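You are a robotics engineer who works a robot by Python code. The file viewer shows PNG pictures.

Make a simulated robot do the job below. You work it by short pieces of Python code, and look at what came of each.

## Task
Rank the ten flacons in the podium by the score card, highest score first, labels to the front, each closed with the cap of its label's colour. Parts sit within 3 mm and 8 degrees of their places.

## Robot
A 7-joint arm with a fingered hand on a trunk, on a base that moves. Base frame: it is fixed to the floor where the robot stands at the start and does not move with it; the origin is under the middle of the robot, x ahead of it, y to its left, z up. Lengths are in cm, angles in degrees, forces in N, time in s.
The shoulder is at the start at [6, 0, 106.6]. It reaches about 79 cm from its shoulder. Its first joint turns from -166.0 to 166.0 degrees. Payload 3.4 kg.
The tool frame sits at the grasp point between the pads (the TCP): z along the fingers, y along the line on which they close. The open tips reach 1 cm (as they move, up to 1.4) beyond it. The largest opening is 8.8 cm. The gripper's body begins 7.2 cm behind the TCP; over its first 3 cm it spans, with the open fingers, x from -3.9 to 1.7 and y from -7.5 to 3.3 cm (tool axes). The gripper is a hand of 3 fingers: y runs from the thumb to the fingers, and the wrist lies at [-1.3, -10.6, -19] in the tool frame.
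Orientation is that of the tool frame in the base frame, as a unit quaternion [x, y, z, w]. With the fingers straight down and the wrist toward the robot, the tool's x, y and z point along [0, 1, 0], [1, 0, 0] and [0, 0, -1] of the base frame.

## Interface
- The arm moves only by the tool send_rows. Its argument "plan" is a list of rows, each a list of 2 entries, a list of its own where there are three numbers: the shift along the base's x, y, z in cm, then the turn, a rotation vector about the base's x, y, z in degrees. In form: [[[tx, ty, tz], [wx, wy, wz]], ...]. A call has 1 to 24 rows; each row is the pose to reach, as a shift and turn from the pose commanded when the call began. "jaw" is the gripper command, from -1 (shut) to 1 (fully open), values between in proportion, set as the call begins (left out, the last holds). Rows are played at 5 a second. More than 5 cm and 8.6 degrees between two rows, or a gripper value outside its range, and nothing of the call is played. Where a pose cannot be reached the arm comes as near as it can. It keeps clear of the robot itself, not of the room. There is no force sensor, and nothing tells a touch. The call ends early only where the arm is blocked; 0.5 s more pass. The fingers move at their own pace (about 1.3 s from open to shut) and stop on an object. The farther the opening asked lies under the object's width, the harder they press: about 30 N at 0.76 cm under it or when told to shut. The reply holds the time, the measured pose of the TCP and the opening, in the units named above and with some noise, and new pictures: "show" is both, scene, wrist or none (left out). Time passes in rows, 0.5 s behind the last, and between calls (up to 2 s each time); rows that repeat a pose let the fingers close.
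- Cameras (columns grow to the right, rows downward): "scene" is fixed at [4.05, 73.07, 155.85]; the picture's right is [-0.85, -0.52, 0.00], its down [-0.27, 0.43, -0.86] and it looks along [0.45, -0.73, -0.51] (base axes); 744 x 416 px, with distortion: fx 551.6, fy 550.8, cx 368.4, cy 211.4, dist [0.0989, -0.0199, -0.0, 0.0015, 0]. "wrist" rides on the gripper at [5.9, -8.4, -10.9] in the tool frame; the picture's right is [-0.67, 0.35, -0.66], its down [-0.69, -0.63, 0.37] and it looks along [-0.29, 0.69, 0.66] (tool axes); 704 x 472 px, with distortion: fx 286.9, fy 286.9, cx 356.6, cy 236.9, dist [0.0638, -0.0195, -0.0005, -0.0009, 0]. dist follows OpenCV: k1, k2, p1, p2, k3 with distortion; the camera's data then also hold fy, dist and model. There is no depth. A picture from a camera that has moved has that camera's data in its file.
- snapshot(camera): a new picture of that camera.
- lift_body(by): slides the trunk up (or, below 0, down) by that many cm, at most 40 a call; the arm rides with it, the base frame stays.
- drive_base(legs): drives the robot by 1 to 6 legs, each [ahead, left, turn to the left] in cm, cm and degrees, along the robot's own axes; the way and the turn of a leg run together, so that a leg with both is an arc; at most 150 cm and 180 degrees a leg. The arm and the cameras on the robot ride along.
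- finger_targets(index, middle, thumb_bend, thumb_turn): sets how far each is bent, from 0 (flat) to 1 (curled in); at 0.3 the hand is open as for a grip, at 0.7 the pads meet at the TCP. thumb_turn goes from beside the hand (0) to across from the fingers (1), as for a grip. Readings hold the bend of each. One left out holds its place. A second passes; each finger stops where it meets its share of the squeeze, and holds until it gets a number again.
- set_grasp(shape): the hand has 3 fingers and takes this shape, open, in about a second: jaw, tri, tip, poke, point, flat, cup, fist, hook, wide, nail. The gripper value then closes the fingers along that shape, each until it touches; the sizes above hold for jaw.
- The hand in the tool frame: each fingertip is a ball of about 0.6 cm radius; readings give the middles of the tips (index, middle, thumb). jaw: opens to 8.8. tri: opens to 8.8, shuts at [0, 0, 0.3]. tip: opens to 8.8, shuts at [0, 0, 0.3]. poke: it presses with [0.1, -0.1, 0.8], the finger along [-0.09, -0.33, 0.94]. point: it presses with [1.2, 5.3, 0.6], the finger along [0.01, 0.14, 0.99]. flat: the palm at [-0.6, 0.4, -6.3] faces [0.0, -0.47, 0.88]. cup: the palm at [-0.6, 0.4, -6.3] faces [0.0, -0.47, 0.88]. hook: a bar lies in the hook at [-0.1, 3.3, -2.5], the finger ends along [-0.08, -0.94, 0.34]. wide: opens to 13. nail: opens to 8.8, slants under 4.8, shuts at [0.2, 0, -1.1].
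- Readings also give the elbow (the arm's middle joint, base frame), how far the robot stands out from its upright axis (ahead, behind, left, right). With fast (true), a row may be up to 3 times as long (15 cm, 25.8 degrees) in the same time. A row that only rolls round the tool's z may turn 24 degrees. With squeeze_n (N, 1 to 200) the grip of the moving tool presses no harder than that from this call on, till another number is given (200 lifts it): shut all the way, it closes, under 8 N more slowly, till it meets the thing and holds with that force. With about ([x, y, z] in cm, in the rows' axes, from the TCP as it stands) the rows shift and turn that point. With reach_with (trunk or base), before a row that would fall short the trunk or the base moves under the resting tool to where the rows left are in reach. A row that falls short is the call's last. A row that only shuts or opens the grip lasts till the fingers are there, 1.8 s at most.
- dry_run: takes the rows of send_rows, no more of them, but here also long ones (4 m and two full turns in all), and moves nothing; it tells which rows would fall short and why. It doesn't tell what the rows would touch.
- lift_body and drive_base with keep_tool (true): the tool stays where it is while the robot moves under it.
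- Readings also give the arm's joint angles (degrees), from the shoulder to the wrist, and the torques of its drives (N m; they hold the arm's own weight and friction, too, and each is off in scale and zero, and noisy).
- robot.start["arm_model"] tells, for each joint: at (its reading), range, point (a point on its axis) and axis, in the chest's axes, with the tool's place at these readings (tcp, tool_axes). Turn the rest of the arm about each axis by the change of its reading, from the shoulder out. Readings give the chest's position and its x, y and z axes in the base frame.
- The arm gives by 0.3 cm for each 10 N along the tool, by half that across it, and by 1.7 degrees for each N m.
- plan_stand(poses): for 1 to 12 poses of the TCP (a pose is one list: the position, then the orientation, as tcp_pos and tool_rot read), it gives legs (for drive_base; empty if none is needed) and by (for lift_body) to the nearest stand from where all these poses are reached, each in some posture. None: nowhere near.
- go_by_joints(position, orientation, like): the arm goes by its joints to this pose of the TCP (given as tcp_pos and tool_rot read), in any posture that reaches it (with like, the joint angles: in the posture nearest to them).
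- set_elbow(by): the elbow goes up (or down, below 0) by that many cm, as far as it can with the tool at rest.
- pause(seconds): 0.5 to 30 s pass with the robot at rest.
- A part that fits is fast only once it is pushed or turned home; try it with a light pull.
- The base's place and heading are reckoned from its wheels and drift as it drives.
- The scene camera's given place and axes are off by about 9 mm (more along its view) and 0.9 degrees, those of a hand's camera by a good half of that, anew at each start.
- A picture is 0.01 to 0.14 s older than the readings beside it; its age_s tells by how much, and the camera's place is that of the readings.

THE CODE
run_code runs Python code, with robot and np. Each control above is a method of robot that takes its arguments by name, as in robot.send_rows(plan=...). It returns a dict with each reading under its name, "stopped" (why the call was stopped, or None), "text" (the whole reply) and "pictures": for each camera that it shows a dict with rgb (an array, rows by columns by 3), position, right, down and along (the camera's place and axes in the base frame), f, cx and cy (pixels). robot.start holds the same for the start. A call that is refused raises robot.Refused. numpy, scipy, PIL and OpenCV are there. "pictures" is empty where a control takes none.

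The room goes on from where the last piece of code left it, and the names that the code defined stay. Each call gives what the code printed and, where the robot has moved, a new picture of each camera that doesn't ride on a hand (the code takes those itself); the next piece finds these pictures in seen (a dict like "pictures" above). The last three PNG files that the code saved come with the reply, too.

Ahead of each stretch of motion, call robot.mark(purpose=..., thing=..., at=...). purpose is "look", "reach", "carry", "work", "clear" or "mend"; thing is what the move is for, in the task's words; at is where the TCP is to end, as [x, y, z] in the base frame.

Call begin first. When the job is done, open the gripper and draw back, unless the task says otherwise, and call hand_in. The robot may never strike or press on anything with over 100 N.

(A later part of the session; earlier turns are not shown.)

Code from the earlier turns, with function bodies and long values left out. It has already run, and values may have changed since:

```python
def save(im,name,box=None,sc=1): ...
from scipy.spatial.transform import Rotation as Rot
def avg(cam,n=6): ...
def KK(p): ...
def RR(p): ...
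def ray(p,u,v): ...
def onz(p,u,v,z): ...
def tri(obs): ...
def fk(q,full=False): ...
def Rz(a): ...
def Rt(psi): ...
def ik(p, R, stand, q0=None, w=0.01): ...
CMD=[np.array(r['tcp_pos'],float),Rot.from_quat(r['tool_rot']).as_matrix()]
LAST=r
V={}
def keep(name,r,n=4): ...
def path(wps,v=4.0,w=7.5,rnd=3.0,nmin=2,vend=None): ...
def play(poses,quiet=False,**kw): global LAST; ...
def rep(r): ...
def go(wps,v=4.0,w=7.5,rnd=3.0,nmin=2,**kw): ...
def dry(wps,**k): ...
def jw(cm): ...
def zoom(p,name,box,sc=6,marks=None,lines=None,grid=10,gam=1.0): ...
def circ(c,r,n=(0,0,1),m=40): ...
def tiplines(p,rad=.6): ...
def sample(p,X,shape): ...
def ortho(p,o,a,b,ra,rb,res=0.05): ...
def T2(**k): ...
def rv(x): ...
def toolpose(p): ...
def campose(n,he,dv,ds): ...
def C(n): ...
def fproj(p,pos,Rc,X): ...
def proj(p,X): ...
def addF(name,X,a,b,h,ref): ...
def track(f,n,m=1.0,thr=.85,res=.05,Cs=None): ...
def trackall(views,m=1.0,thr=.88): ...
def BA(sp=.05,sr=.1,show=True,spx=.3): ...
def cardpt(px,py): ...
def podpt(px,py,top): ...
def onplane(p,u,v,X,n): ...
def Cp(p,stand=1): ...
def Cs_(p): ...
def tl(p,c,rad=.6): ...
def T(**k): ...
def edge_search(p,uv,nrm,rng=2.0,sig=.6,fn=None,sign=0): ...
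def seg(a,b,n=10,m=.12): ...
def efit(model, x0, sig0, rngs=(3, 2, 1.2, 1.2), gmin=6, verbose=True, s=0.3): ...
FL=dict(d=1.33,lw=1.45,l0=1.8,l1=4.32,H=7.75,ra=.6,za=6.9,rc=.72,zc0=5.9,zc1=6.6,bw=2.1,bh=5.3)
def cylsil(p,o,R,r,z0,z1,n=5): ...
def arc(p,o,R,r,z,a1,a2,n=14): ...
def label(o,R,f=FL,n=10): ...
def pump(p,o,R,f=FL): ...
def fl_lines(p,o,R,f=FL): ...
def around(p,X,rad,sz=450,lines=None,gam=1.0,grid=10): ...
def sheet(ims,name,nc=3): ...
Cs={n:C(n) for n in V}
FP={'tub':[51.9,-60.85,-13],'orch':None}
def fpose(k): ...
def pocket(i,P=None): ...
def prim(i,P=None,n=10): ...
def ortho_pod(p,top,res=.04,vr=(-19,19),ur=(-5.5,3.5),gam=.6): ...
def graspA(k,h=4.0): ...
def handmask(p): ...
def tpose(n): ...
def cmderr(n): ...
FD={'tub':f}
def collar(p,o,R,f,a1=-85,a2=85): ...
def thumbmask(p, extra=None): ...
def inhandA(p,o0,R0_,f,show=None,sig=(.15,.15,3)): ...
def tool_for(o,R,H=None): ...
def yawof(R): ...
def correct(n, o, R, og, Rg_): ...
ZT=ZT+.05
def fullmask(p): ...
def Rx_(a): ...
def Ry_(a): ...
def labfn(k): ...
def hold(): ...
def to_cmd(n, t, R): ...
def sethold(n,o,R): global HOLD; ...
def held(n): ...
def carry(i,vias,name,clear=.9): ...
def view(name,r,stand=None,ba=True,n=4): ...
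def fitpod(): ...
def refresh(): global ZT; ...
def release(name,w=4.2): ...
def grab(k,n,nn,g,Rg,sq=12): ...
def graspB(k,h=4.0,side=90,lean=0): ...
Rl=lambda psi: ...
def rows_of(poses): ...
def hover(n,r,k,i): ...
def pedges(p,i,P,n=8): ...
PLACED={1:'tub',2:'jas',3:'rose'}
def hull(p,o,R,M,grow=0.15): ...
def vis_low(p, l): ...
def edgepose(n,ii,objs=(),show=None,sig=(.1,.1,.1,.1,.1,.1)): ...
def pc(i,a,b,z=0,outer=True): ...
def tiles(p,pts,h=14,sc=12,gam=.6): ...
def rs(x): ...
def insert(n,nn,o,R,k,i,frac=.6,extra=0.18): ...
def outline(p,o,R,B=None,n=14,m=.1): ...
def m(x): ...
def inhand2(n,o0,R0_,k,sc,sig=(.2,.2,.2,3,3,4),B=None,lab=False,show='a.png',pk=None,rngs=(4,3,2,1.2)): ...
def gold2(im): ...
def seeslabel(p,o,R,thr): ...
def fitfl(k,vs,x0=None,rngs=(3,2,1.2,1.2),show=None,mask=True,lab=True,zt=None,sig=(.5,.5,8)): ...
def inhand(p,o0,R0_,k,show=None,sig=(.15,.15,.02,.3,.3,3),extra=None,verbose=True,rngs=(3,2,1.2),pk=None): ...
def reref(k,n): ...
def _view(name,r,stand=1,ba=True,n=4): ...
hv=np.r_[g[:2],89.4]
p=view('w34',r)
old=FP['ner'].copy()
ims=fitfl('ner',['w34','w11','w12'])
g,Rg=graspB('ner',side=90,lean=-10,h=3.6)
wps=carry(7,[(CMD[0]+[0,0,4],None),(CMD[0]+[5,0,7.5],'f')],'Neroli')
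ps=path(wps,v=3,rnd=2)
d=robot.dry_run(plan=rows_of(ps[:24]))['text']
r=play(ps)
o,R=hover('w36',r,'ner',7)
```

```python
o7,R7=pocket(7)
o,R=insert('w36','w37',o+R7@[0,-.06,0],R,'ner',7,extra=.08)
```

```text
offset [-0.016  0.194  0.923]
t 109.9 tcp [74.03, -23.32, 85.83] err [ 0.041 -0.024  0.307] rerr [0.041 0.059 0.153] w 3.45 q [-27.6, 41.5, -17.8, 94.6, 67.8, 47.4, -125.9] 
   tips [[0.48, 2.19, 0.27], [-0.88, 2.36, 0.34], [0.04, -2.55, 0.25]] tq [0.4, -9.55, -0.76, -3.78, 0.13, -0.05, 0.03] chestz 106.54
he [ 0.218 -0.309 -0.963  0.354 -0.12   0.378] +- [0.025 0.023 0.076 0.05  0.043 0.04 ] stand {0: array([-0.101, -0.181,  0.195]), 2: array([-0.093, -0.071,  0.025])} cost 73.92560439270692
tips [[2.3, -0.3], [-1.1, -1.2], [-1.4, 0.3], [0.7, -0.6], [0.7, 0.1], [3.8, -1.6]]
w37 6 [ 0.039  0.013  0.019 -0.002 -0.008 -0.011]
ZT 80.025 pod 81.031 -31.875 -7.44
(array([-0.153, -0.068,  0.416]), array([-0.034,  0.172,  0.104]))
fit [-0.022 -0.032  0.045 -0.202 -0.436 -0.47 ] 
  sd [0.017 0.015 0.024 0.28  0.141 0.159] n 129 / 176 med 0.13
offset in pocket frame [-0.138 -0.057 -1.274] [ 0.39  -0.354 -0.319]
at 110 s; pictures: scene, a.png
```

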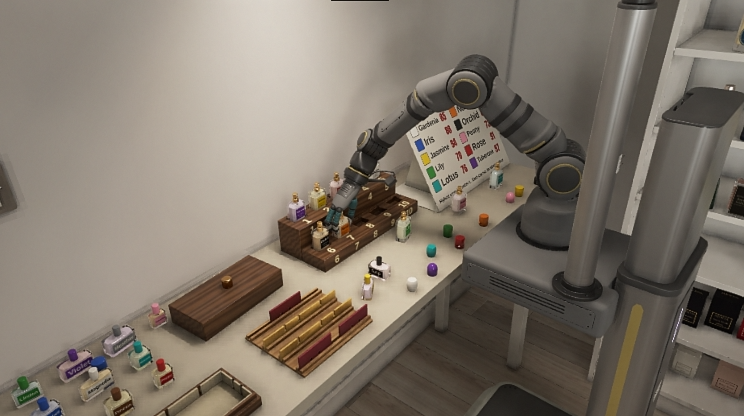

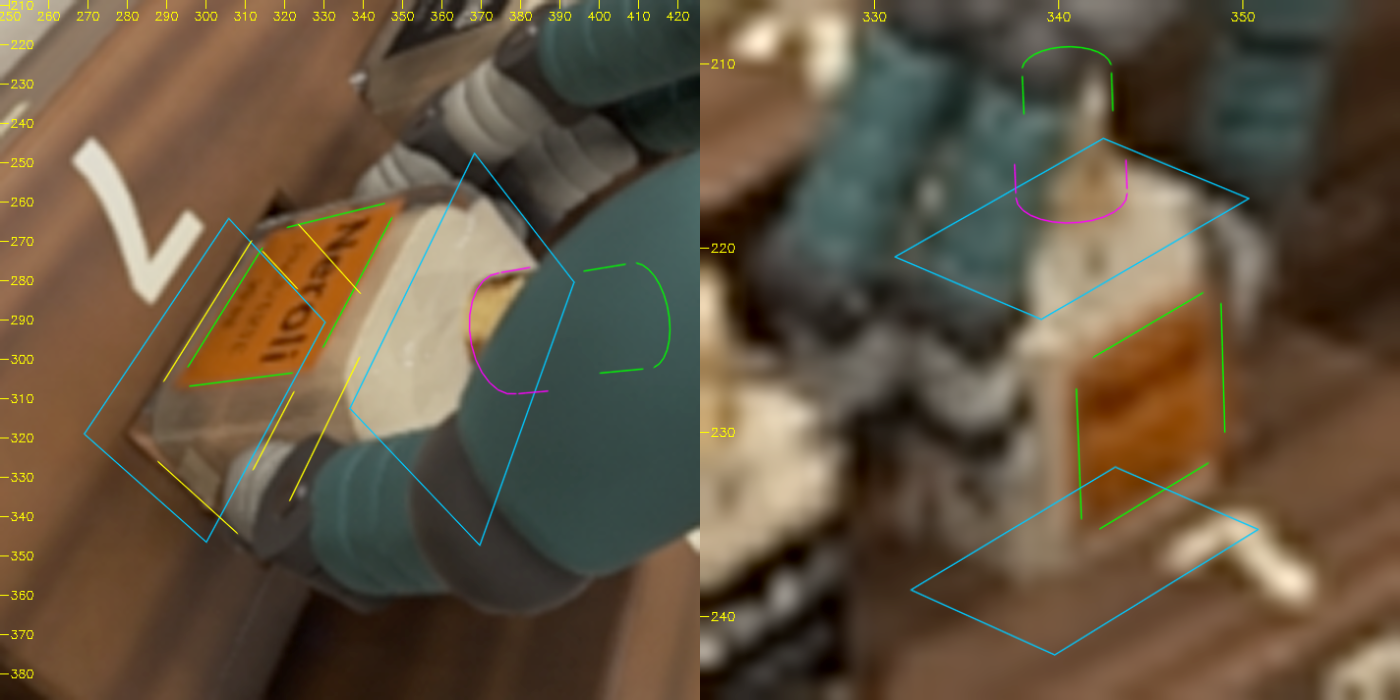

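```python
PLACED[7]='ner'
ims=fitfl('lotus',['w15','w1','w16'])
g,Rg=graspB('lotus',side=90,lean=-12,h=4.0)
hv=np.r_[g[:2],89.4]
wps=[(CMD[0]+[0,0,6.5],None),([66,-30,94],None),([56,-52,94],Rg),(hv+[0,3,3.5],Rg),(hv+[0,0,2],Rg),(hv,Rg)]
ps=path(wps,v=4.5,w=8,rnd=2); d=robot.dry_run(plan=rows_of(ps[:24]+[(g,Rg)]))['text'];print(len(ps),d)
assert d.startswith('every row')
release('Neroli flacon',5.2)
robot.mark(purpose='reach',thing='Lotus flacon',at=g.round(1).tolist())
r=play(ps)
p=view('w38',r); print(cmderr('w38'))
_=zoom(p,'b.png',(0,0,704,472),2,lines=fl_lines(p,*fpose('lotus'),FD['lotus'])+tl(V['w38'],p),grid=0)
```

```text
fit [ 52.586 -74.812  -6.479   1.685   4.319   1.441   1.394   7.708] 
  sd [0.006 0.004 0.178 0.021 0.018 0.003 0.011 0.008] n 206 / 234 med 0.24
17 every row is in reach
fingertips at the last pose, as now bent (base frame): [[52.2, -72.6, 84.0], [53.5, -72.6, 84.3], [52.1, -77.4, 84.1]]
t 116.4 tcp [52.06, -74.76, 89.53] err [-0.283 -0.006  0.13 ] rerr [-0.005 -0.072 -0.091] w 5.29 q [45.6, 53.9, -21.5, 66.1, 41.4, 95.4, -167.0] 
   tips [[0.49, 3.2, 0.38], [-0.96, 3.24, 0.31], [0.04, -3.25, 0.3]] tq [-0.24, -13.22, -0.94, -4.54, 0.2, 0.49, 0.07] chestz 106.57
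he [ 0.218 -0.294 -0.973  0.372 -0.114  0.371] +- [0.024 0.022 0.076 0.046 0.041 0.039] stand {0: array([-0.09 , -0.175,  0.186]), 2: array([-0.079, -0.052,  0.006])} cost 79.35417155761014
tips [[2.2, -0.2], [-1.1, -1.1], [-1.5, 0.5], [0.6, -0.4], [0.5, 0.4], [3.6, -1.3]]
w38 4 [-0.048  0.064 -0.056 -0.038  0.026  0.014]
ZT 80.035 pod 81.043 -31.870 -7.44
(array([-0.313, -0.08 ,  0.09 ]), array([-0.131,  0.001, -0.008]))
at 116 s; pictures: scene, b.png
```

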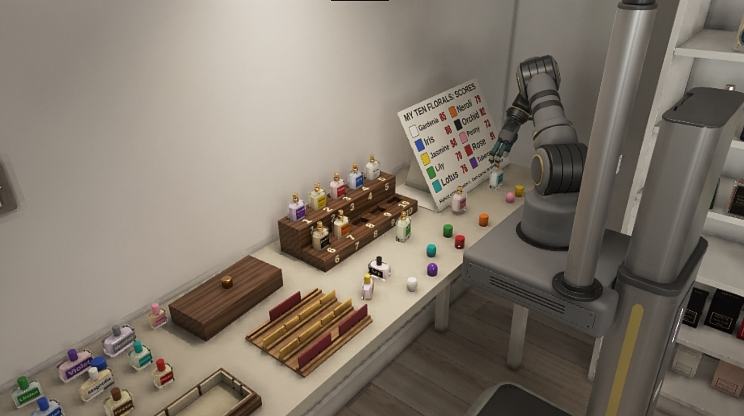

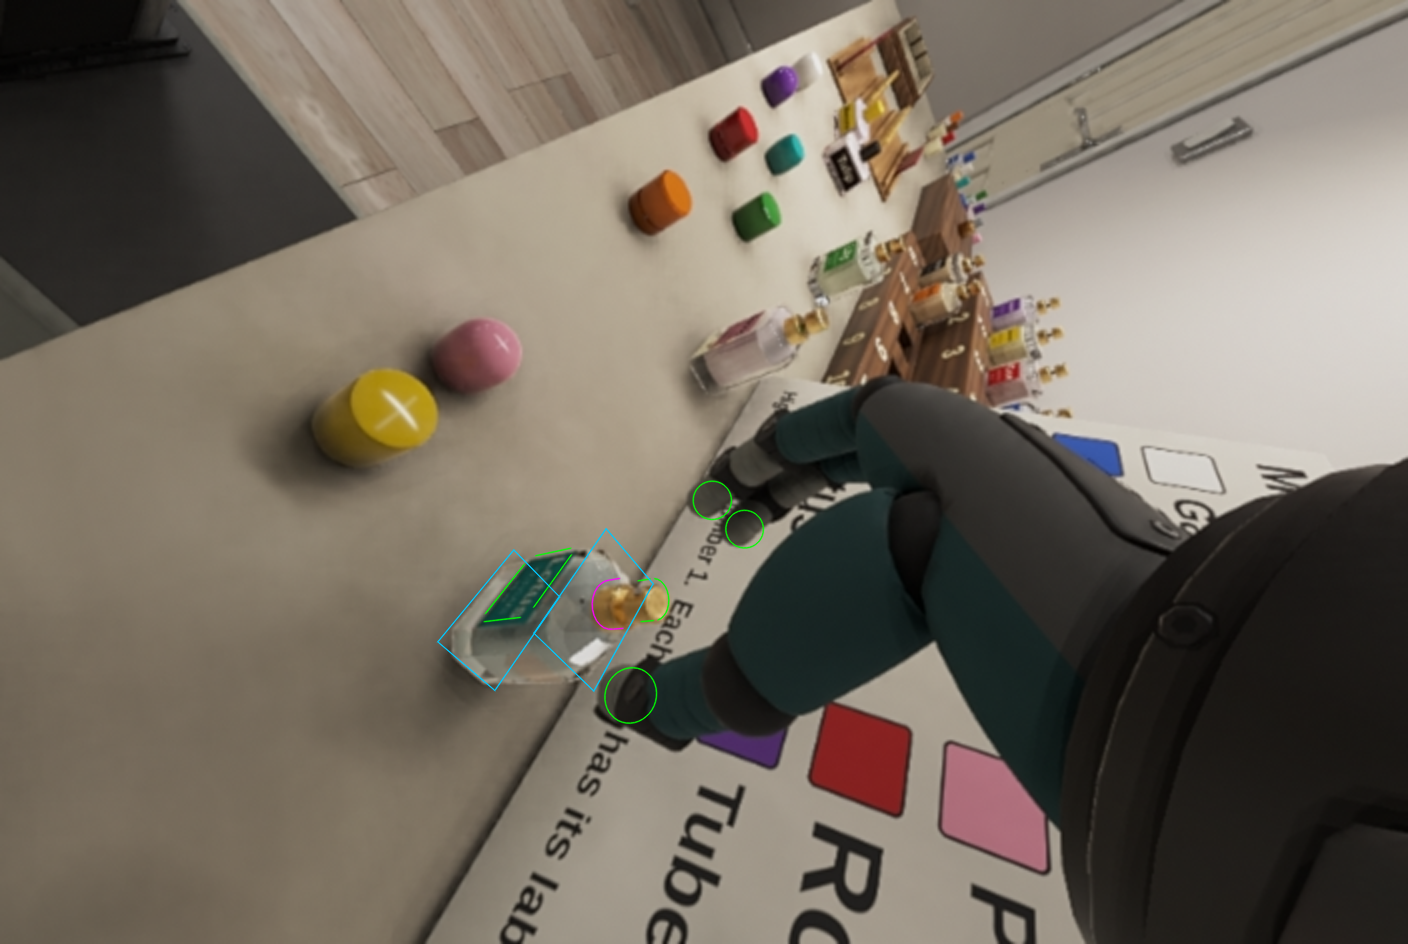

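```python
EB=np.array([-.065,-.1,.25])
def to_cmd(n,t,R):
    ta,Ra=tpose(n);c,Rc=V[n]['cmd']; e=.25*(ta-c)+.75*EB; er=Rot.from_matrix(Ra@Rc.T).as_rotvec()*.4+.6*np.radians([0,.1,0])
    return t-e,Rot.from_rotvec(-er).as_matrix()@R
def correct(n,o,R,og,Rg_):
    t,Rw=tpose(n); D=Rg_@R.T; return to_cmd(n,og+D@(t-o),D@Rw)
old=FP['lotus'].copy()
ims=fitfl('lotus',['w38','w15','w16']); assert np.linalg.norm(FP['lotus'][:2]-old[:2])<.3
g,Rg=graspB('lotus',side=90,lean=-12,h=3.9)
grab('lotus','w38','w39',g,Rg,sq=14)
assert 3.4<LAST['width']<4.2
wps=carry(8,[(CMD[0]+[0,0,5],None),([53,-66,94],'f'),([58,-48,94.5],'f'),([67,-34,94.5],'f')],'Lotus')
ps=path(wps,v=4.2,rnd=2.5); d=robot.dry_run(plan=rows_of(ps[:24]))['text'];print(len(ps),d)
assert d.startswith('every row')
r=play(ps)
o,R=hover('w40',r,'lotus',8)
```

```text
fit [ 52.619 -74.836  -6.636   1.534   4.202   1.459   1.345   7.697] 
  sd [0.005 0.003 0.172 0.023 0.019 0.003 0.01  0.007] n 179 / 234 med 0.25
t 119.3 tcp [52.56, -74.76, 84.05] err [ 0.057 -0.078  0.071] rerr [-0.058 -0.011  0.062] w 3.72 q [46.5, 60.3, -19.6, 64.8, 42.1, 90.4, -168.8] 
   tips [[0.52, 2.3, 0.32], [-0.99, 2.39, 0.33], [-0.02, -2.6, 0.18]] tq [-0.14, -13.38, -1.06, -4.2, 0.23, 0.47, 0.05] chestz 106.57
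he [ 0.219 -0.288 -0.978  0.386 -0.113  0.367] +- [0.023 0.022 0.076 0.044 0.041 0.037] stand {0: array([-0.085, -0.171,  0.179]), 2: array([-0.076, -0.043,  0.001])} cost 80.15163472180907
tips [[2.2, -0.1], [-1.1, -1.0], [-1.5, 0.5], [0.6, -0.4], [0.5, 0.5], [3.5, -1.2]]
w39 5 [-0.017  0.015 -0.012 -0.047 -0.007  0.011]
ZT 80.037 pod 81.044 -31.865 -7.44
(array([-0.094, -0.106,  0.157]), array([-0.158,  0.041,  0.096]))
fit [ 0.05  -0.09  -0.029  0.333 -0.417 -0.643] 
  sd [0.014 0.015 0.018 0.201 0.122 0.156] n 104 / 144 med 0.23
HOLD [ 0.567 -0.073  4.1  ] [ 8.853  9.485 90.451]
16 every row is in reach
fingertips at the last pose, as now bent (base frame): [[73.0, -28.3, 88.1], [74.4, -28.4, 88.4], [72.9, -33.3, 88.3]]
t 123.7 tcp [73.15, -30.52, 88.48] err [0.036 0.098 0.084] rerr [ 0.02   0.123 -0.042] w 3.58 q [-3.6, 34.6, 0.1, 98.5, 52.7, 47.3, -128.4] 
   tips [[0.52, 2.3, 0.32], [-0.97, 2.32, 0.28], [-0.02, -2.6, 0.18]] tq [0.4, -10.68, 0.56, -4.27, 0.43, 0.17, -0.02] chestz 106.58
he [ 0.217 -0.281 -0.971  0.39  -0.113  0.375] +- [0.023 0.021 0.075 0.043 0.04  0.036] stand {0: array([-0.086, -0.169,  0.182]), 2: array([-0.07 , -0.04 , -0.006])} cost 82.08491865340677
tips [[2.3, -0.1], [-1.1, -1.0], [-1.5, 0.5], [0.6, -0.4], [0.4, 0.5], [3.5, -1.1]]
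w40 6 [ 0.013  0.057  0.028  0.021  0.007 -0.056]
ZT 80.029 pod 81.053 -31.873 -7.45
(array([-0.02 , -0.066,  0.192]), array([-0.039,  0.126,  0.003]))
fit [-0.076 -0.065  0.137  1.338  1.619  2.289] 
  sd [0.017 0.016 0.024 0.253 0.152 0.158] n 130 / 176 med 0.12
HOLD [ 0.727 -0.071  3.924] [ 9.122 11.871 88.158]
offset in pocket frame [-0.182  0.04   1.039] [1.059 1.898 2.307]
at 124 s; pictures: scene, a.png
```

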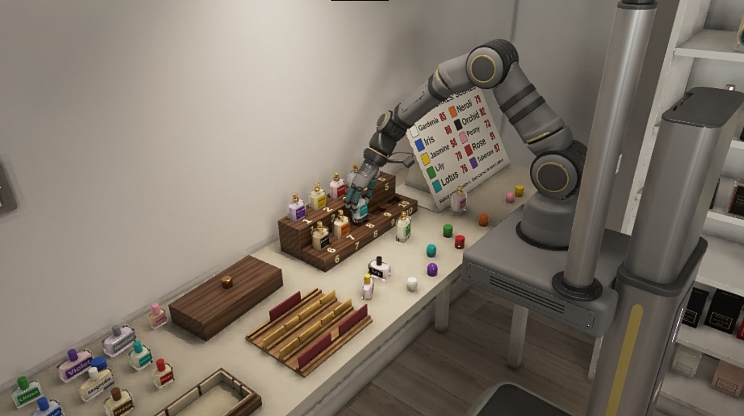

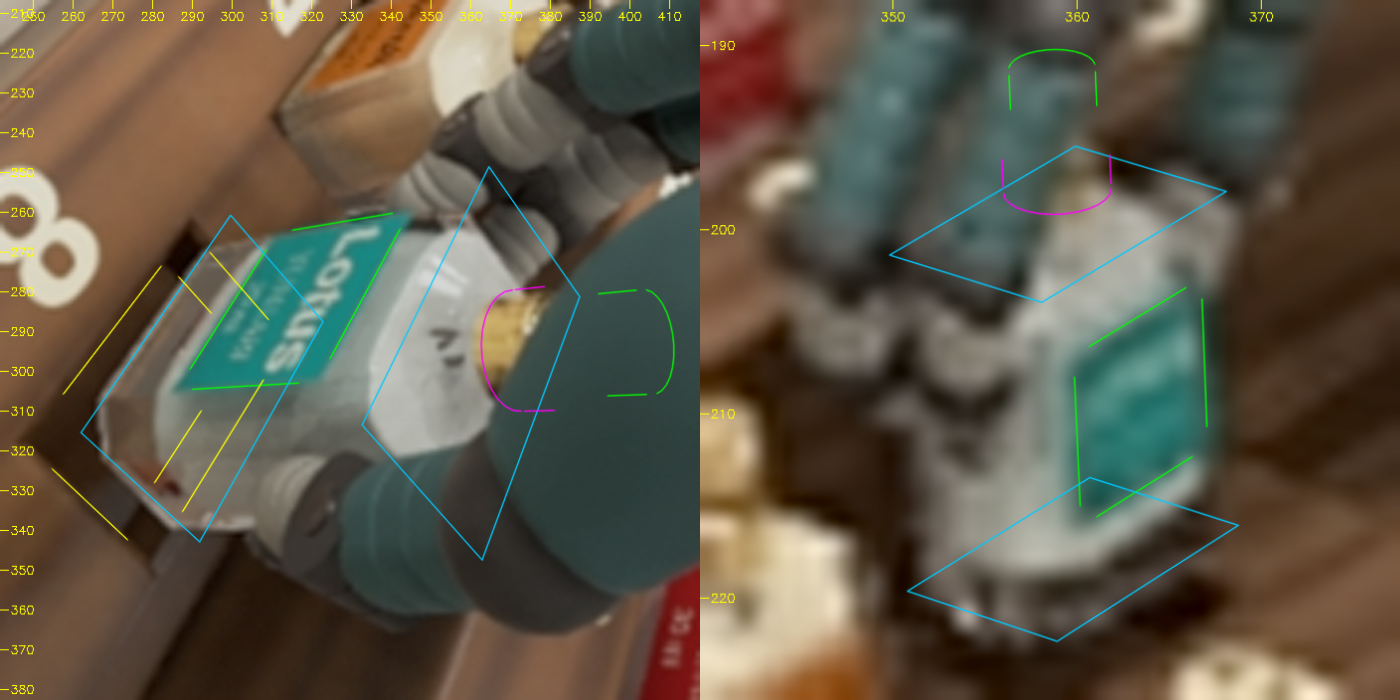

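```python
FL.update(l0=1.6,l1=4.3,d=1.345,lw=1.47,H=7.8)
FD['lotus']=dict(FL)
o0,R0_=fpose('lotus');o0=o0-[0,0,.09]
o,R=inhand(Cs['w39'],o0,R0_,'lotus'); sethold('w39',o,R)
sc=Cs_(avg('scene',6));o8,R8=pocket(8)
o,R=inhand(Cs['w40'],*held('w40'),'lotus',None,sig=(.1,.1,.02,1,1,2)); print((o-o8)@R8,np.degrees(Rot.from_matrix(R8.T@R).as_rotvec()))
o,R=inhand(Cs['w40'],*held('w40'),'lotus','a.png',sig=(.1,.1,.02,1,1,2),extra=[sc],pk=8); print((o-o8)@R8,np.degrees(Rot.from_matrix(R8.T@R).as_rotvec()))
sheet([zoom(Cs[n],None,(255,235,395,355),5,gam=.8) for n in ('w39','w40')],'b.png',2)
```

```text
fit [ 0.054 -0.07  -0.012 -0.42  -0.639 -0.858] 
  sd [0.014 0.015 0.018 0.196 0.122 0.154] n 101 / 144 med 0.23
HOLD [ 0.561 -0.1    4.184] [ 9.196  8.667 90.6  ]
fit [-0.005 -0.011  0.028  1.891  1.893  2.552] 
  sd [0.013 0.014 0.018 0.205 0.138 0.148] n 104 / 144 med 0.11
[-0.118  0.111  0.849] [0.858 1.916 2.376]
fit [-0.026 -0.032  0.056  1.9    1.839  2.44 ] 
  sd [0.012 0.012 0.016 0.201 0.134 0.144] n 135 / 176 med 0.13
[-0.133  0.089  0.877] [0.873 1.864 2.264]
at 124 s; pictures: a.png, b.png
```

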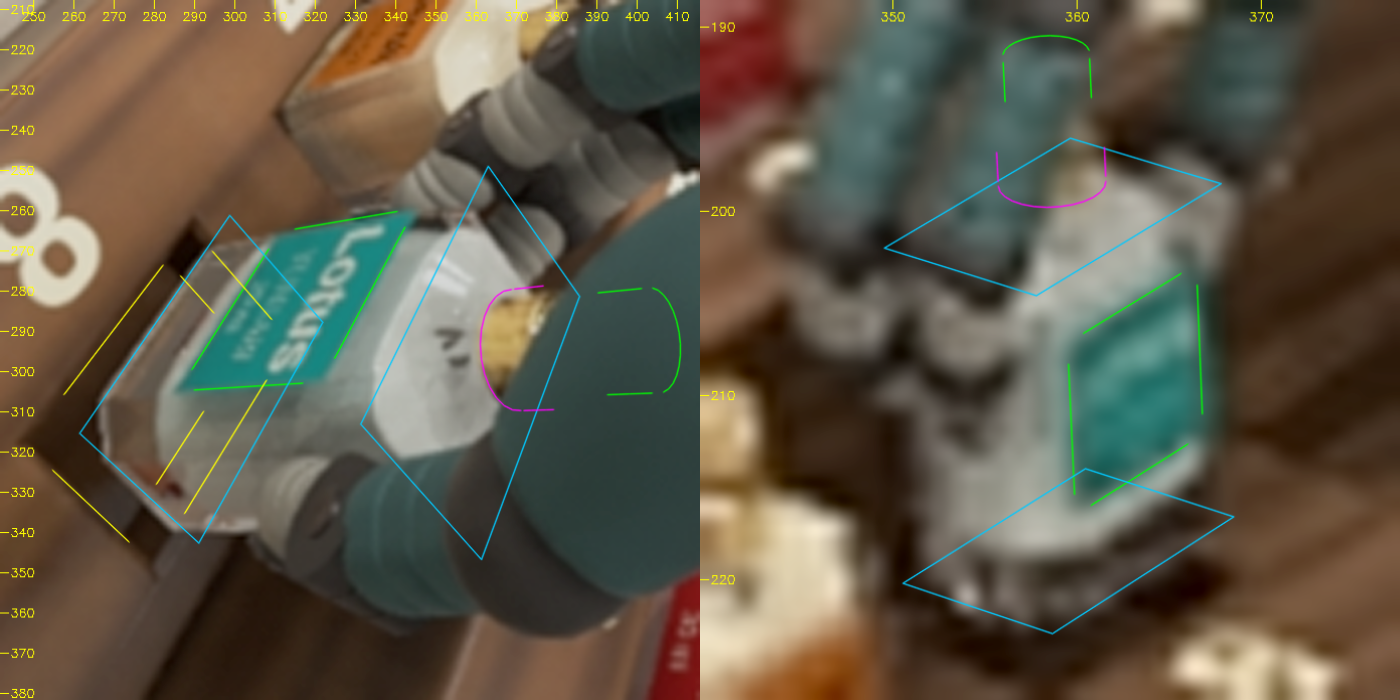

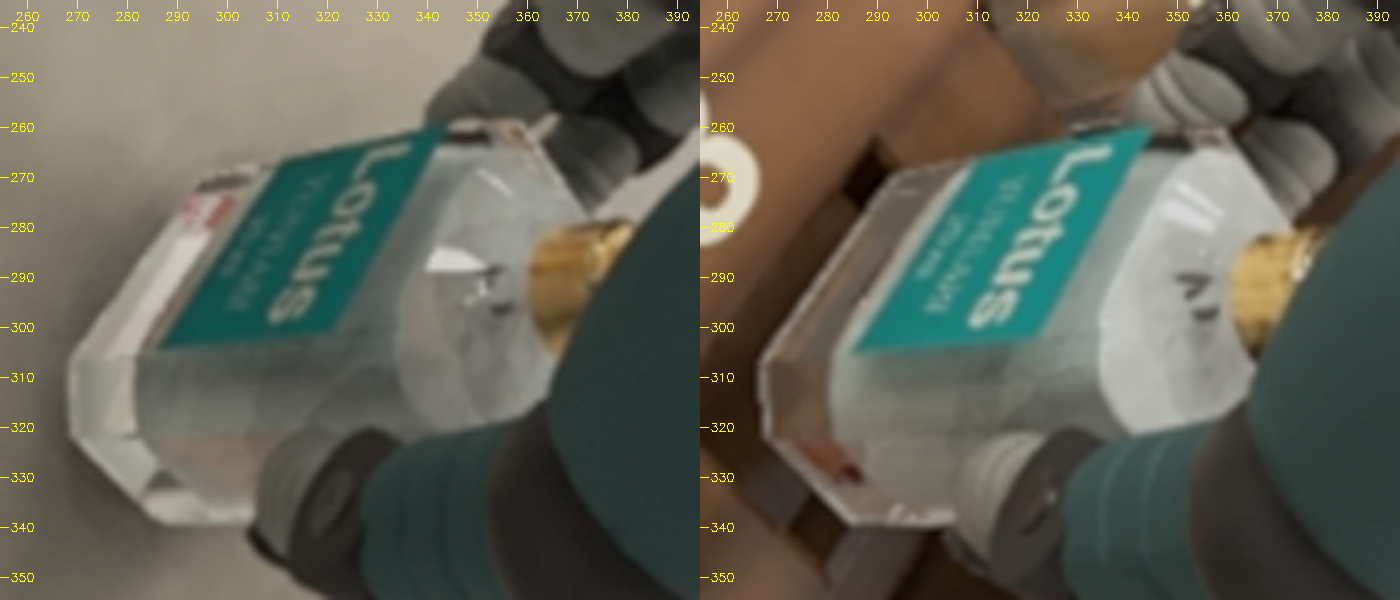

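```python
sethold('w40',o,R)
o,R=insert('w40','w41',o,R,'lotus',8,extra=.05,frac=.7)
```

```text
HOLD [ 0.711 -0.022  4.093] [ 9.246 11.698 88.185]
offset [-0.133  0.089  0.877]
t 125.1 tcp [73.12, -30.65, 86.23] err [-0.065 -0.015  0.259] rerr [0.285 0.167 0.105] w 3.58 q [-2.6, 36.5, 1.6, 100.5, 56.1, 42.3, -132.2] 
   tips [[0.52, 2.3, 0.32], [-0.97, 2.32, 0.28], [-0.02, -2.6, 0.18]] tq [0.62, -8.67, 0.41, -3.68, 0.12, -0.33, -0.06] chestz 106.59
he [ 0.219 -0.29  -0.973  0.388 -0.114  0.37 ] +- [0.022 0.02  0.075 0.043 0.04  0.036] stand {0: array([-0.084, -0.169,  0.18 ]), 2: array([-0.075, -0.042, -0.002])} cost 84.61663665445886
tips [[2.3, -0.2], [-1.1, -1.1], [-1.4, 0.5], [0.6, -0.4], [0.5, 0.4], [3.6, -1.2]]
w41 7 [ 0.016 -0.094  0.002 -0.028  0.001  0.003]
ZT 80.031 pod 81.039 -31.865 -7.43
(array([-0.127, -0.124,  0.352]), array([0.298, 0.211, 0.225]))
fit [-0.124 -0.084  0.181  0.617 -1.21  -0.13 ] 
  sd [0.017 0.015 0.022 0.207 0.146 0.156] n 134 / 176 med 0.13
offset in pocket frame [-0.1   -0.069 -1.205] [ 1.327 -0.422  0.089]
at 125 s; pictures: scene, a.png
```

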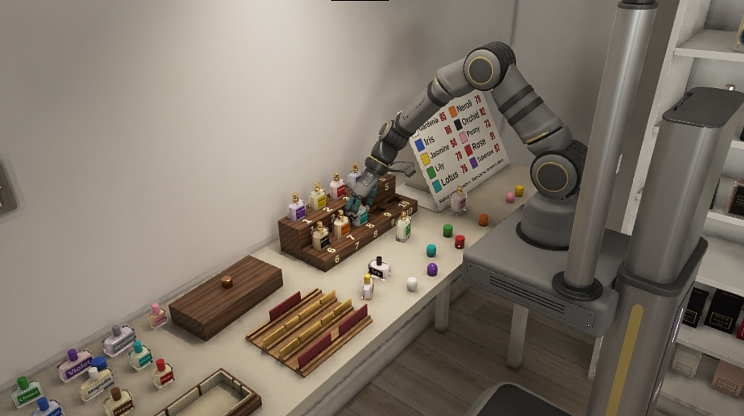

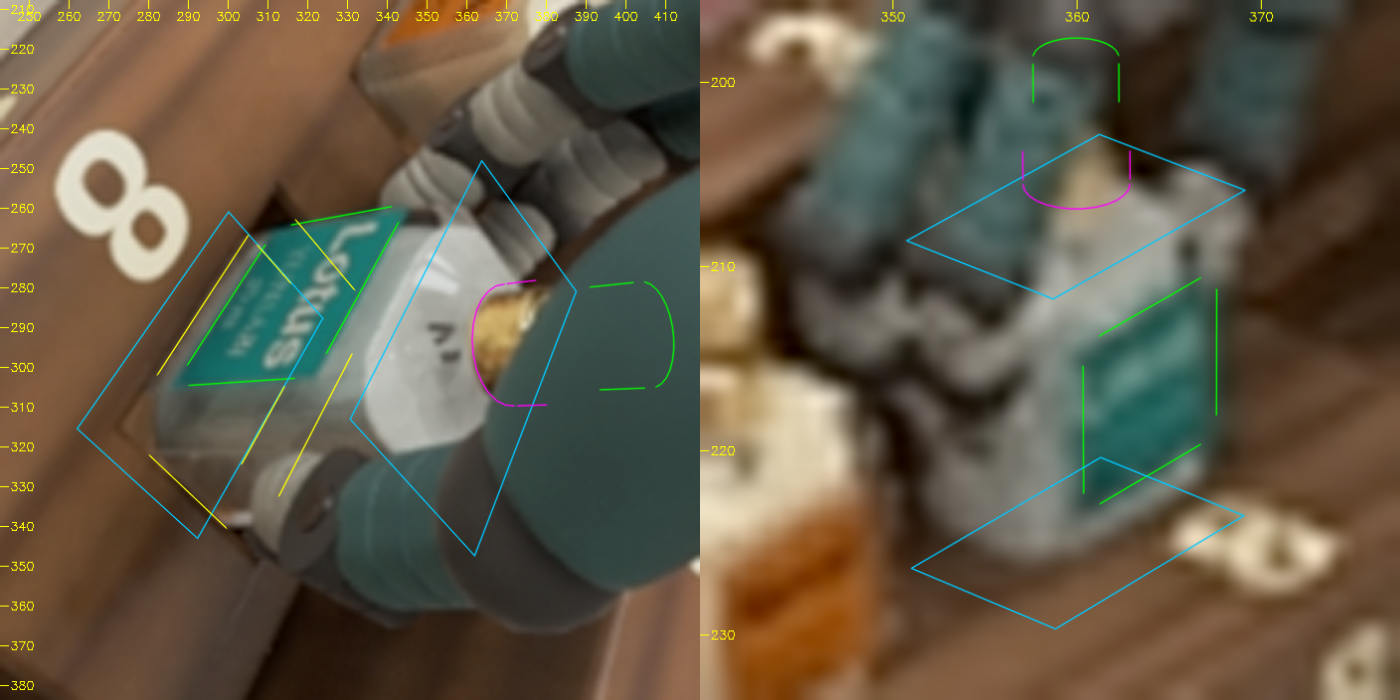

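```python
PLACED[8]='lotus'
ims=fitfl('peony',['w4','w23','w30'])
g,Rg=graspB('peony',side=90,lean=-10,h=3.9)
hv=np.r_[g[:2],89.4]
wps=[(CMD[0]+[0,0,6.5],None),([65,-37,94],Rg),(hv+[0,2,3.5],Rg),(hv+[0,0,2],Rg),(hv,Rg)]
ps=path(wps,v=4.2,w=8,rnd=2); d=robot.dry_run(plan=rows_of(ps[:24]+[(g,Rg)]))['text'];print(len(ps),d)
assert d.startswith('every row')
release('Lotus flacon',5.2)
robot.mark(purpose='reach',thing='Peony flacon',at=g.round(1).tolist())
r=play(ps)
p=view('w42',r); print(cmderr('w42'))
_=zoom(p,'b.png',(0,0,704,472),2,lines=fl_lines(p,*fpose('peony'),FD['peony'])+tl(V['w42'],p),grid=0)
```

```text
fit [ 55.799 -54.709  -9.653   1.537   4.3     1.482   1.326   7.79 ] 
  sd [0.005 0.002 0.142 0.016 0.012 0.003 0.006 0.008] n 181 / 234 med 0.27
11 every row is in reach
fingertips at the last pose, as now bent (base frame): [[55.5, -52.4, 83.9], [57.0, -52.6, 84.2], [55.2, -57.3, 84.1]]
t 129.5 tcp [55.44, -54.66, 89.57] err [-0.128 -0.021  0.17 ] rerr [-0.199  0.117  0.193] w 5.1 q [23.7, 24.0, -17.7, 115.1, 44.1, 69.2, -158.9] 
   tips [[0.56, 3.1, 0.3], [-1.05, 3.17, 0.25], [-0.01, -3.32, 0.29]] tq [-0.5, -8.49, -0.09, -3.56, 0.3, 0.28, 0.09] chestz 106.53
he [ 0.219 -0.286 -0.974  0.391 -0.112  0.374] +- [0.022 0.02  0.075 0.042 0.04  0.035] stand {0: array([-0.08 , -0.163,  0.176]), 2: array([-0.064, -0.033, -0.012])} cost 85.43109136073335
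tips [[2.3, -0.1], [-1.1, -1.1], [-1.5, 0.5], [0.6, -0.4], [0.5, 0.5], [3.6, -1.2]]
w42 3 [ 0.001  0.011 -0.032 -0.009  0.005 -0.058]
ZT 80.033 pod 81.048 -31.868 -7.45
(array([-0.227, -0.041,  0.233]), array([-0.159,  0.304,  0.094]))
at 130 s; pictures: scene, b.png
```

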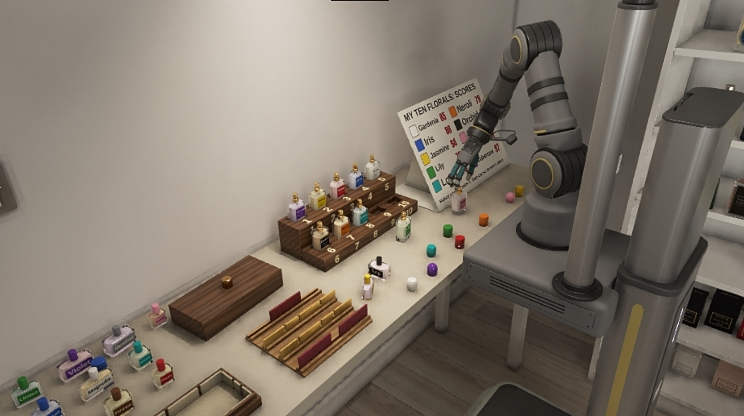

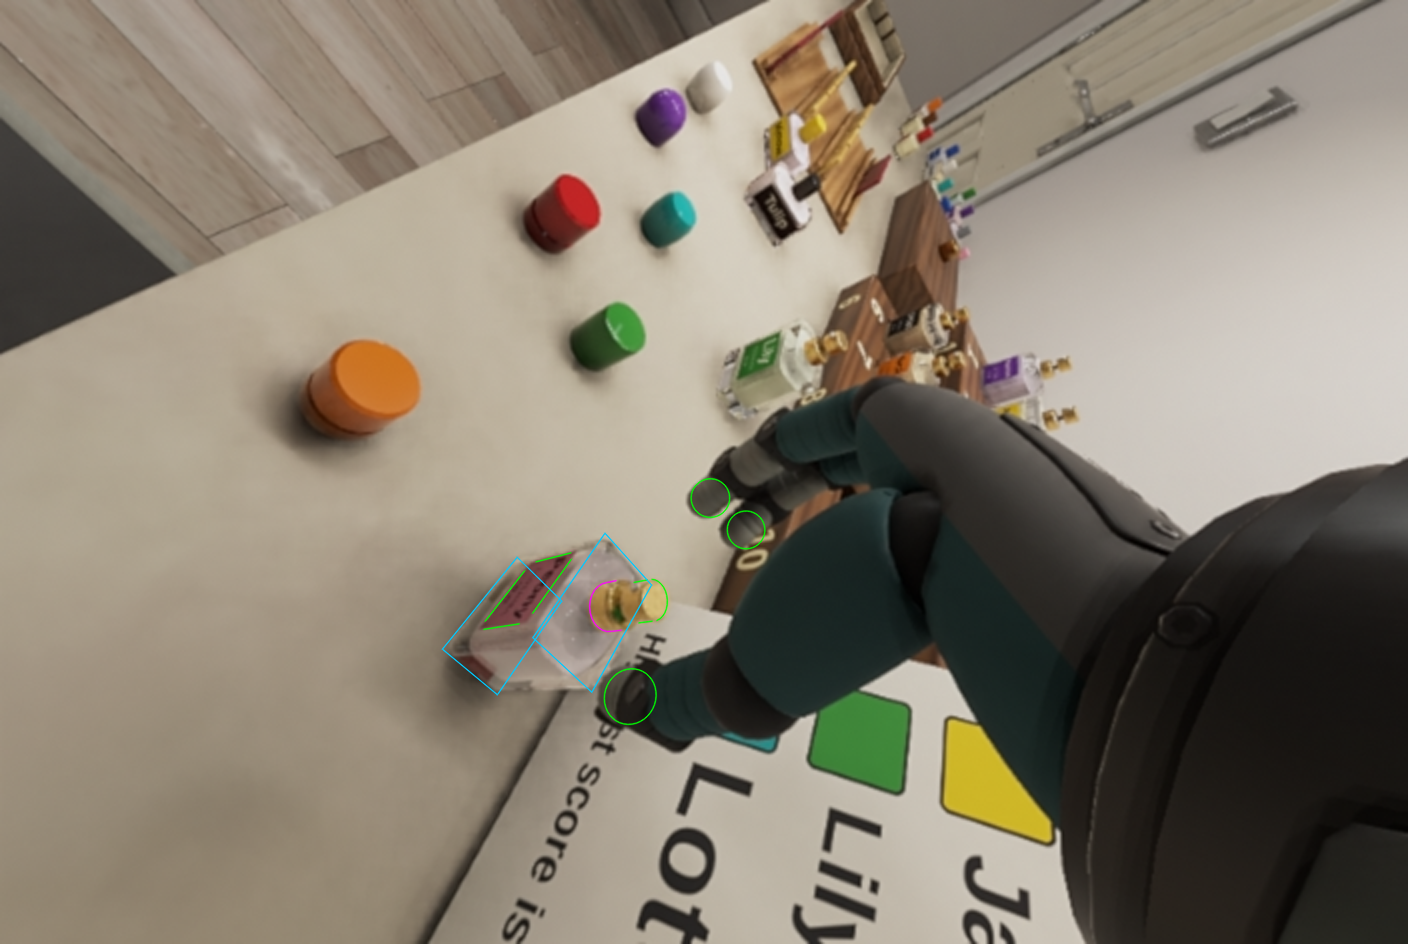

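```python
old=FP['peony'].copy()
ims=fitfl('peony',['w42','w4','w23']); assert np.linalg.norm(FP['peony'][:2]-old[:2])<.3
g,Rg=graspB('peony',side=90,lean=-14,h=3.9)
grab('peony','w42','w43',g,Rg,sq=14)
assert 3.4<LAST['width']<4.2
wps=carry(9,[(CMD[0]+[0,0,5],None),([58,-48,93],'f'),([67,-39.5,93],'f')],'Peony')
ps=path(wps,v=3.8,rnd=2.5); d=robot.dry_run(plan=rows_of(ps[:24]))['text'];print(len(ps),d)
o3,Rp=pocket(3)
def carddist(X):
    q=(X-o3)@Rp; a=np.array([-18.2,-8.9]);b=np.array([-3.5,17.4]);w=q[[0,2]];t=np.clip((w-a)@(b-a)/((b-a)@(b-a)),0,1)
    return np.hypot(np.linalg.norm(w-a-t*(b-a)),max(q[1]+21.9,0))
BALLS=[([-1.3,-10.6,-19],4.8),([-1.3,-6.5,-13.5],3.8),([-1.1,-4,-9.5],2.8),([-1.1,0,-7.5],2.6),([0,-3.5,-4],1.5),([0,-3,-1],1),([-.3,3.5,-3],2.1),([6.5,-9.3,-12.5],2.6)]
def clear_card(ps): return min(carddist(P_+R_@np.array(c))-r_ for P_,R_ in ps for c,r_ in BALLS)
print('card clearance',clear_card(ps+[(ps[-1][0]-[0,0,2.3],ps[-1][1])]))
assert d.startswith('every row') and clear_card(ps)>1.2
r=play(ps)
o,R=hover('w44',r,'peony',9)
```

```text
fit [ 55.807 -54.711  -9.847   1.558   4.31    1.484   1.337   7.814] 
  sd [0.005 0.003 0.134 0.015 0.011 0.003 0.006 0.008] n 212 / 234 med 0.26
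t 132.2 tcp [55.71, -54.57, 84.01] err [ 0.045 -0.018  0.078] rerr [-0.05  -0.241  0.06 ] w 3.56 q [27.5, 31.5, -14.7, 117.5, 51.9, 61.8, -171.4] 
   tips [[0.5, 2.43, 0.42], [-0.86, 2.38, 0.36], [-0.07, -2.5, 0.23]] tq [-0.06, -8.72, -0.26, -3.22, 0.24, 0.47, 0.02] chestz 106.53
few features 0
ZT 80.033 pod 81.047 -31.868 -7.45
(array([-0.055, -0.09 ,  0.201]), array([-0.232, -0.018,  0.02 ]))
fit [ 0.106 -0.054 -0.019  0.253  0.374  0.008] 
  sd [0.016 0.013 0.018 0.155 0.128 0.147] n 103 / 144 med 0.14
HOLD [ 0.73  -0.047  4.065] [11.241 11.741 89.479]
11 every row is in reach
fingertips at the last pose, as now bent (base frame): [[72.0, -35.6, 87.9], [73.4, -35.8, 88.4], [71.8, -40.5, 88.3]]
card clearance 2.811596673403664
t 134.9 tcp [72.09, -37.96, 88.36] err [-0.018  0.013 -0.021] rerr [-0.099  0.231  0.02 ] w 3.51 q [4.0, 33.1, -3.2, 101.5, 54.9, 51.6, -139.4] 
   tips [[0.5, 2.28, 0.35], [-0.86, 2.38, 0.36], [-0.07, -2.5, 0.23]] tq [0.44, -10.35, 0.55, -3.96, 0.45, 0.2, 0.0] chestz 106.71
he [ 0.223 -0.288 -0.982  0.384 -0.116  0.376] +- [0.021 0.019 0.074 0.04  0.039 0.034] stand {0: array([-0.083, -0.16 ,  0.178]), 2: array([-0.066, -0.033, -0.011])} cost 87.5855601611275
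tips [[2.2, -0.1], [-1.2, -1.0], [-1.5, 0.6], [0.5, -0.3], [0.5, 0.5], [3.5, -1.2]]
w44 10 [-0.059 -0.009  0.006  0.027  0.018  0.021]
ZT 80.037 pod 81.045 -31.864 -7.44
(array([-0.196, -0.1  ,  0.161]), array([ 0.071,  0.366, -0.019]))
fit [-0.031 -0.009  0.007  1.192 -0.33   2.439] 
  sd [0.019 0.017 0.024 0.176 0.154 0.175] n 134 / 176 med 0.21
HOLD [0.747 0.025 4.052] [ 9.856 12.718 87.209]
offset in pocket frame [-0.191  0.051  0.863] [1.24  0.199 2.412]
at 135 s; pictures: scene, a.png
```

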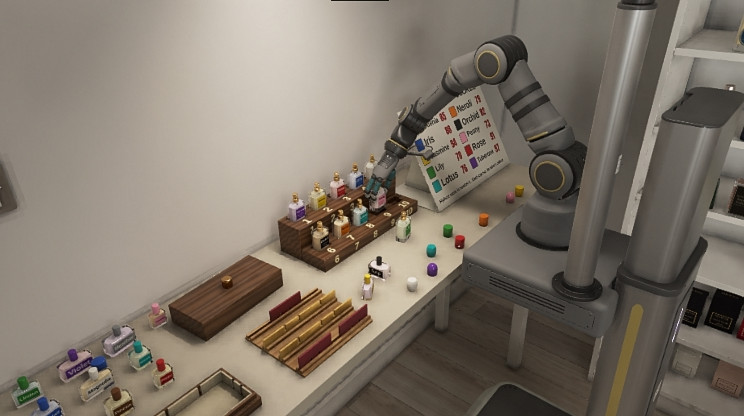

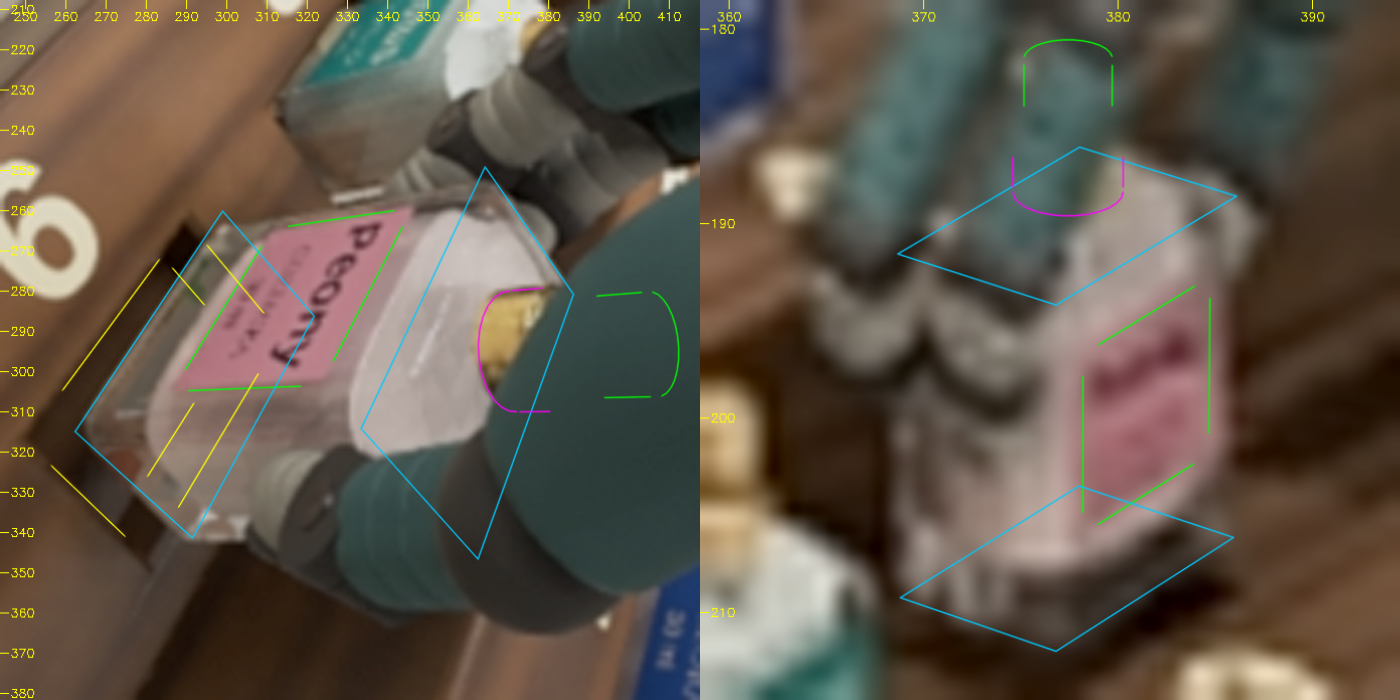

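```python
o,R=insert('w44','w45',o,R,'peony',9,extra=.03,frac=.7)
```

```text
offset [-0.191  0.051  0.863]
t 136.3 tcp [72.24, -38.02, 86.24] err [ 0.046 -0.046  0.264] rerr [-0.157  0.005  0.247] w 3.5 q [4.1, 35.6, -2.3, 102.3, 57.1, 47.1, -141.0] 
   tips [[0.64, 2.26, 0.29], [-0.86, 2.38, 0.36], [-0.07, -2.5, 0.23]] tq [0.36, -8.69, 0.46, -3.71, 0.25, -0.3, -0.06] chestz 106.67
he [ 0.227 -0.286 -1.002  0.385 -0.117  0.374] +- [0.021 0.019 0.073 0.04  0.039 0.034] stand {0: array([-0.085, -0.16 ,  0.177]), 2: array([-0.068, -0.033, -0.01 ])} cost 91.90772915948338
tips [[2.0, 0.1], [-1.4, -0.8], [-1.7, 0.8], [0.3, -0.2], [0.2, 0.7], [3.3, -1.0]]
w45 9 [-0.119  0.033 -0.002 -0.016  0.046  0.034]
ZT 80.052 pod 81.048 -31.859 -7.44
(array([-0.091, -0.111,  0.311]), array([-0.033,  0.135,  0.143]))
fit [-0.03  -0.005  0.044  0.801  0.122 -0.042] 
  sd [0.021 0.016 0.025 0.18  0.156 0.18 ] n 130 / 176 med 0.19
offset in pocket frame [-0.035  0.029 -1.362] [1.098 0.205 0.111]
at 136 s; pictures: scene, a.png
```

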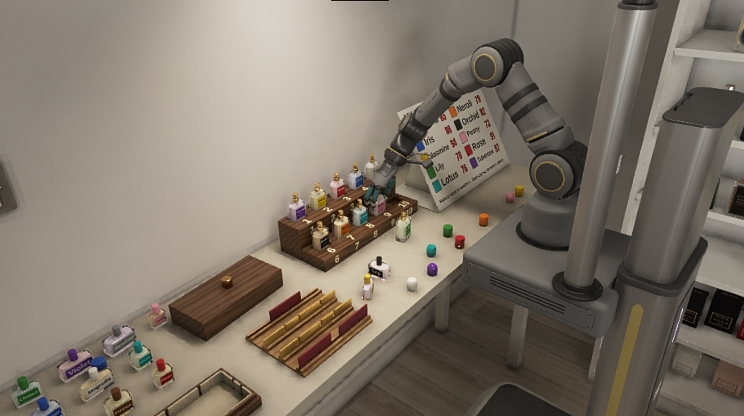

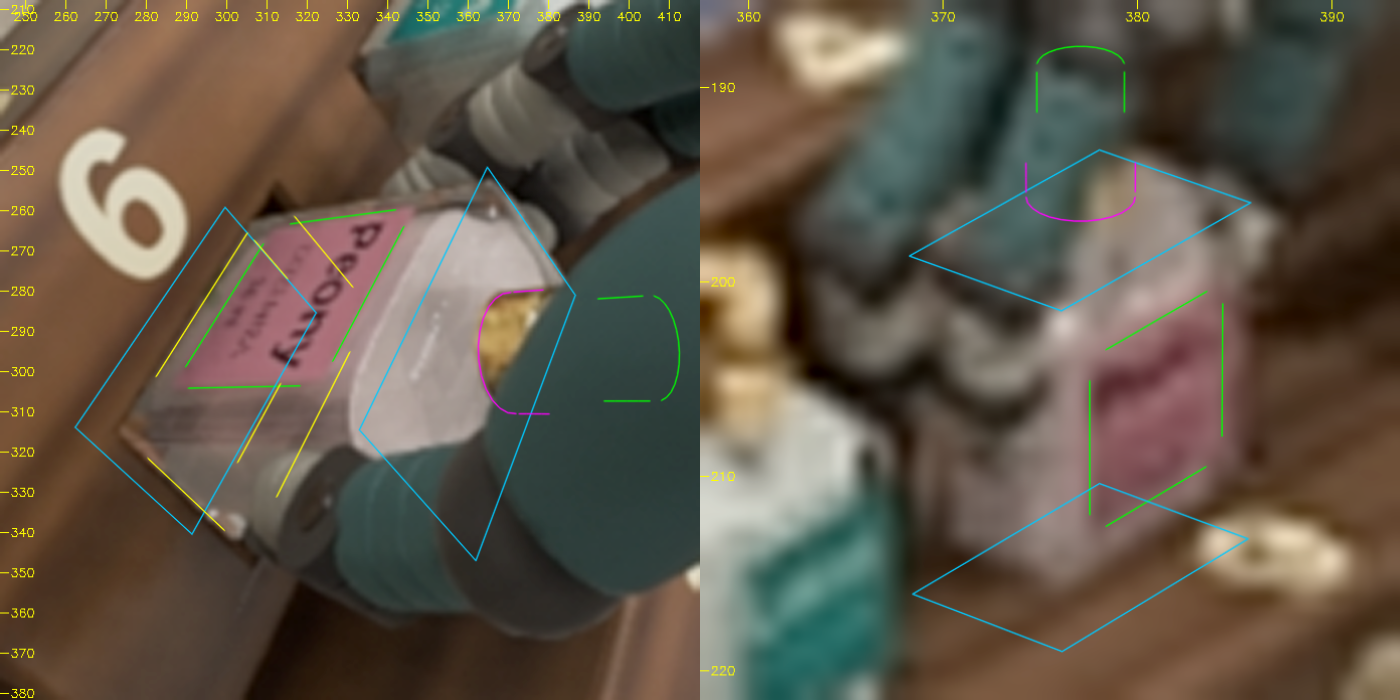

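```python
PLACED[9]='peony'
ims=fitfl('lily',['w7','w2','w42'])
o10,R10=pocket(10)
for side,lean in ((90,-25),(90,-32),(90,-40),(-90,15)):
    g,Rg=graspB('lily',side=side,lean=lean,h=4.1)
    H=[Rg.T@(fpose('lily')[0]-g),Rg.T@fpose('lily')[1]]
    t,Rw=tool_for(o10-[0,0,1.45],R10,H)
    print(side,lean,[round(min(carddist(t+[0,0,dz]+Rw@np.array(c))-r_ for dz in (0,2,4,6)),1) for c,r_ in BALLS])
    hv=np.r_[g[:2],89.4]
    wps=[(CMD[0]+[0,0,6.5],None),(hv+[1,0,3.5],Rg),(hv,Rg),(g,Rg),(g+[0,0,7],Rg),(t+[0,0,6],Rw),(t,Rw)]
    dry(wps)
```

```text
fit [ 62.232 -34.349   4.144   1.64    4.278   1.409   1.356   7.82 ] 
  sd [0.009 0.006 0.226 0.015 0.014 0.006 0.01  0.011] n 210 / 234 med 0.19
90 -25 [np.float64(4.1), np.float64(0.7), np.float64(0.6), np.float64(4.6), np.float64(2.2), np.float64(3.6), np.float64(8.6), np.float64(5.6)]
every row is in reach
fingertips at the last pose, as now bent (base frame): [[71.0, -43.2, 86.0], [72.4, -43.2, 86.6], [70.9, -48.0, 86.3]]
90 -32 [np.float64(5.5), np.float64(1.7), np.float64(1.0), np.float64(4.6), np.float64(2.2), np.float64(3.6), np.float64(8.6), np.float64(5.8)]
every row is in reach
fingertips at the last pose, as now bent (base frame): [[71.1, -43.2, 85.9], [72.3, -43.2, 86.7], [70.9, -48.0, 86.3]]
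90 -40 [np.float64(6.8), np.float64(2.7), np.float64(1.4), np.float64(4.6), np.float64(2.2), np.float64(3.6), np.float64(8.6), np.float64(5.7)]
every row is in reach
fingertips at the last pose, as now bent (base frame): [[71.1, -43.2, 85.8], [72.3, -43.2, 86.8], [70.9, -48.0, 86.3]]
-90 15 [np.float64(14.7), np.float64(10.5), np.float64(8.4), np.float64(4.5), np.float64(9.1), np.float64(9.4), np.float64(1.6), np.float64(13.8)]
every row is in reach
fingertips at the last pose, as now bent (base frame): [[71.9, -48.0, 86.5], [70.4, -47.9, 86.1], [71.9, -43.1, 86.5]]
at 136 s; pictures: scene
```

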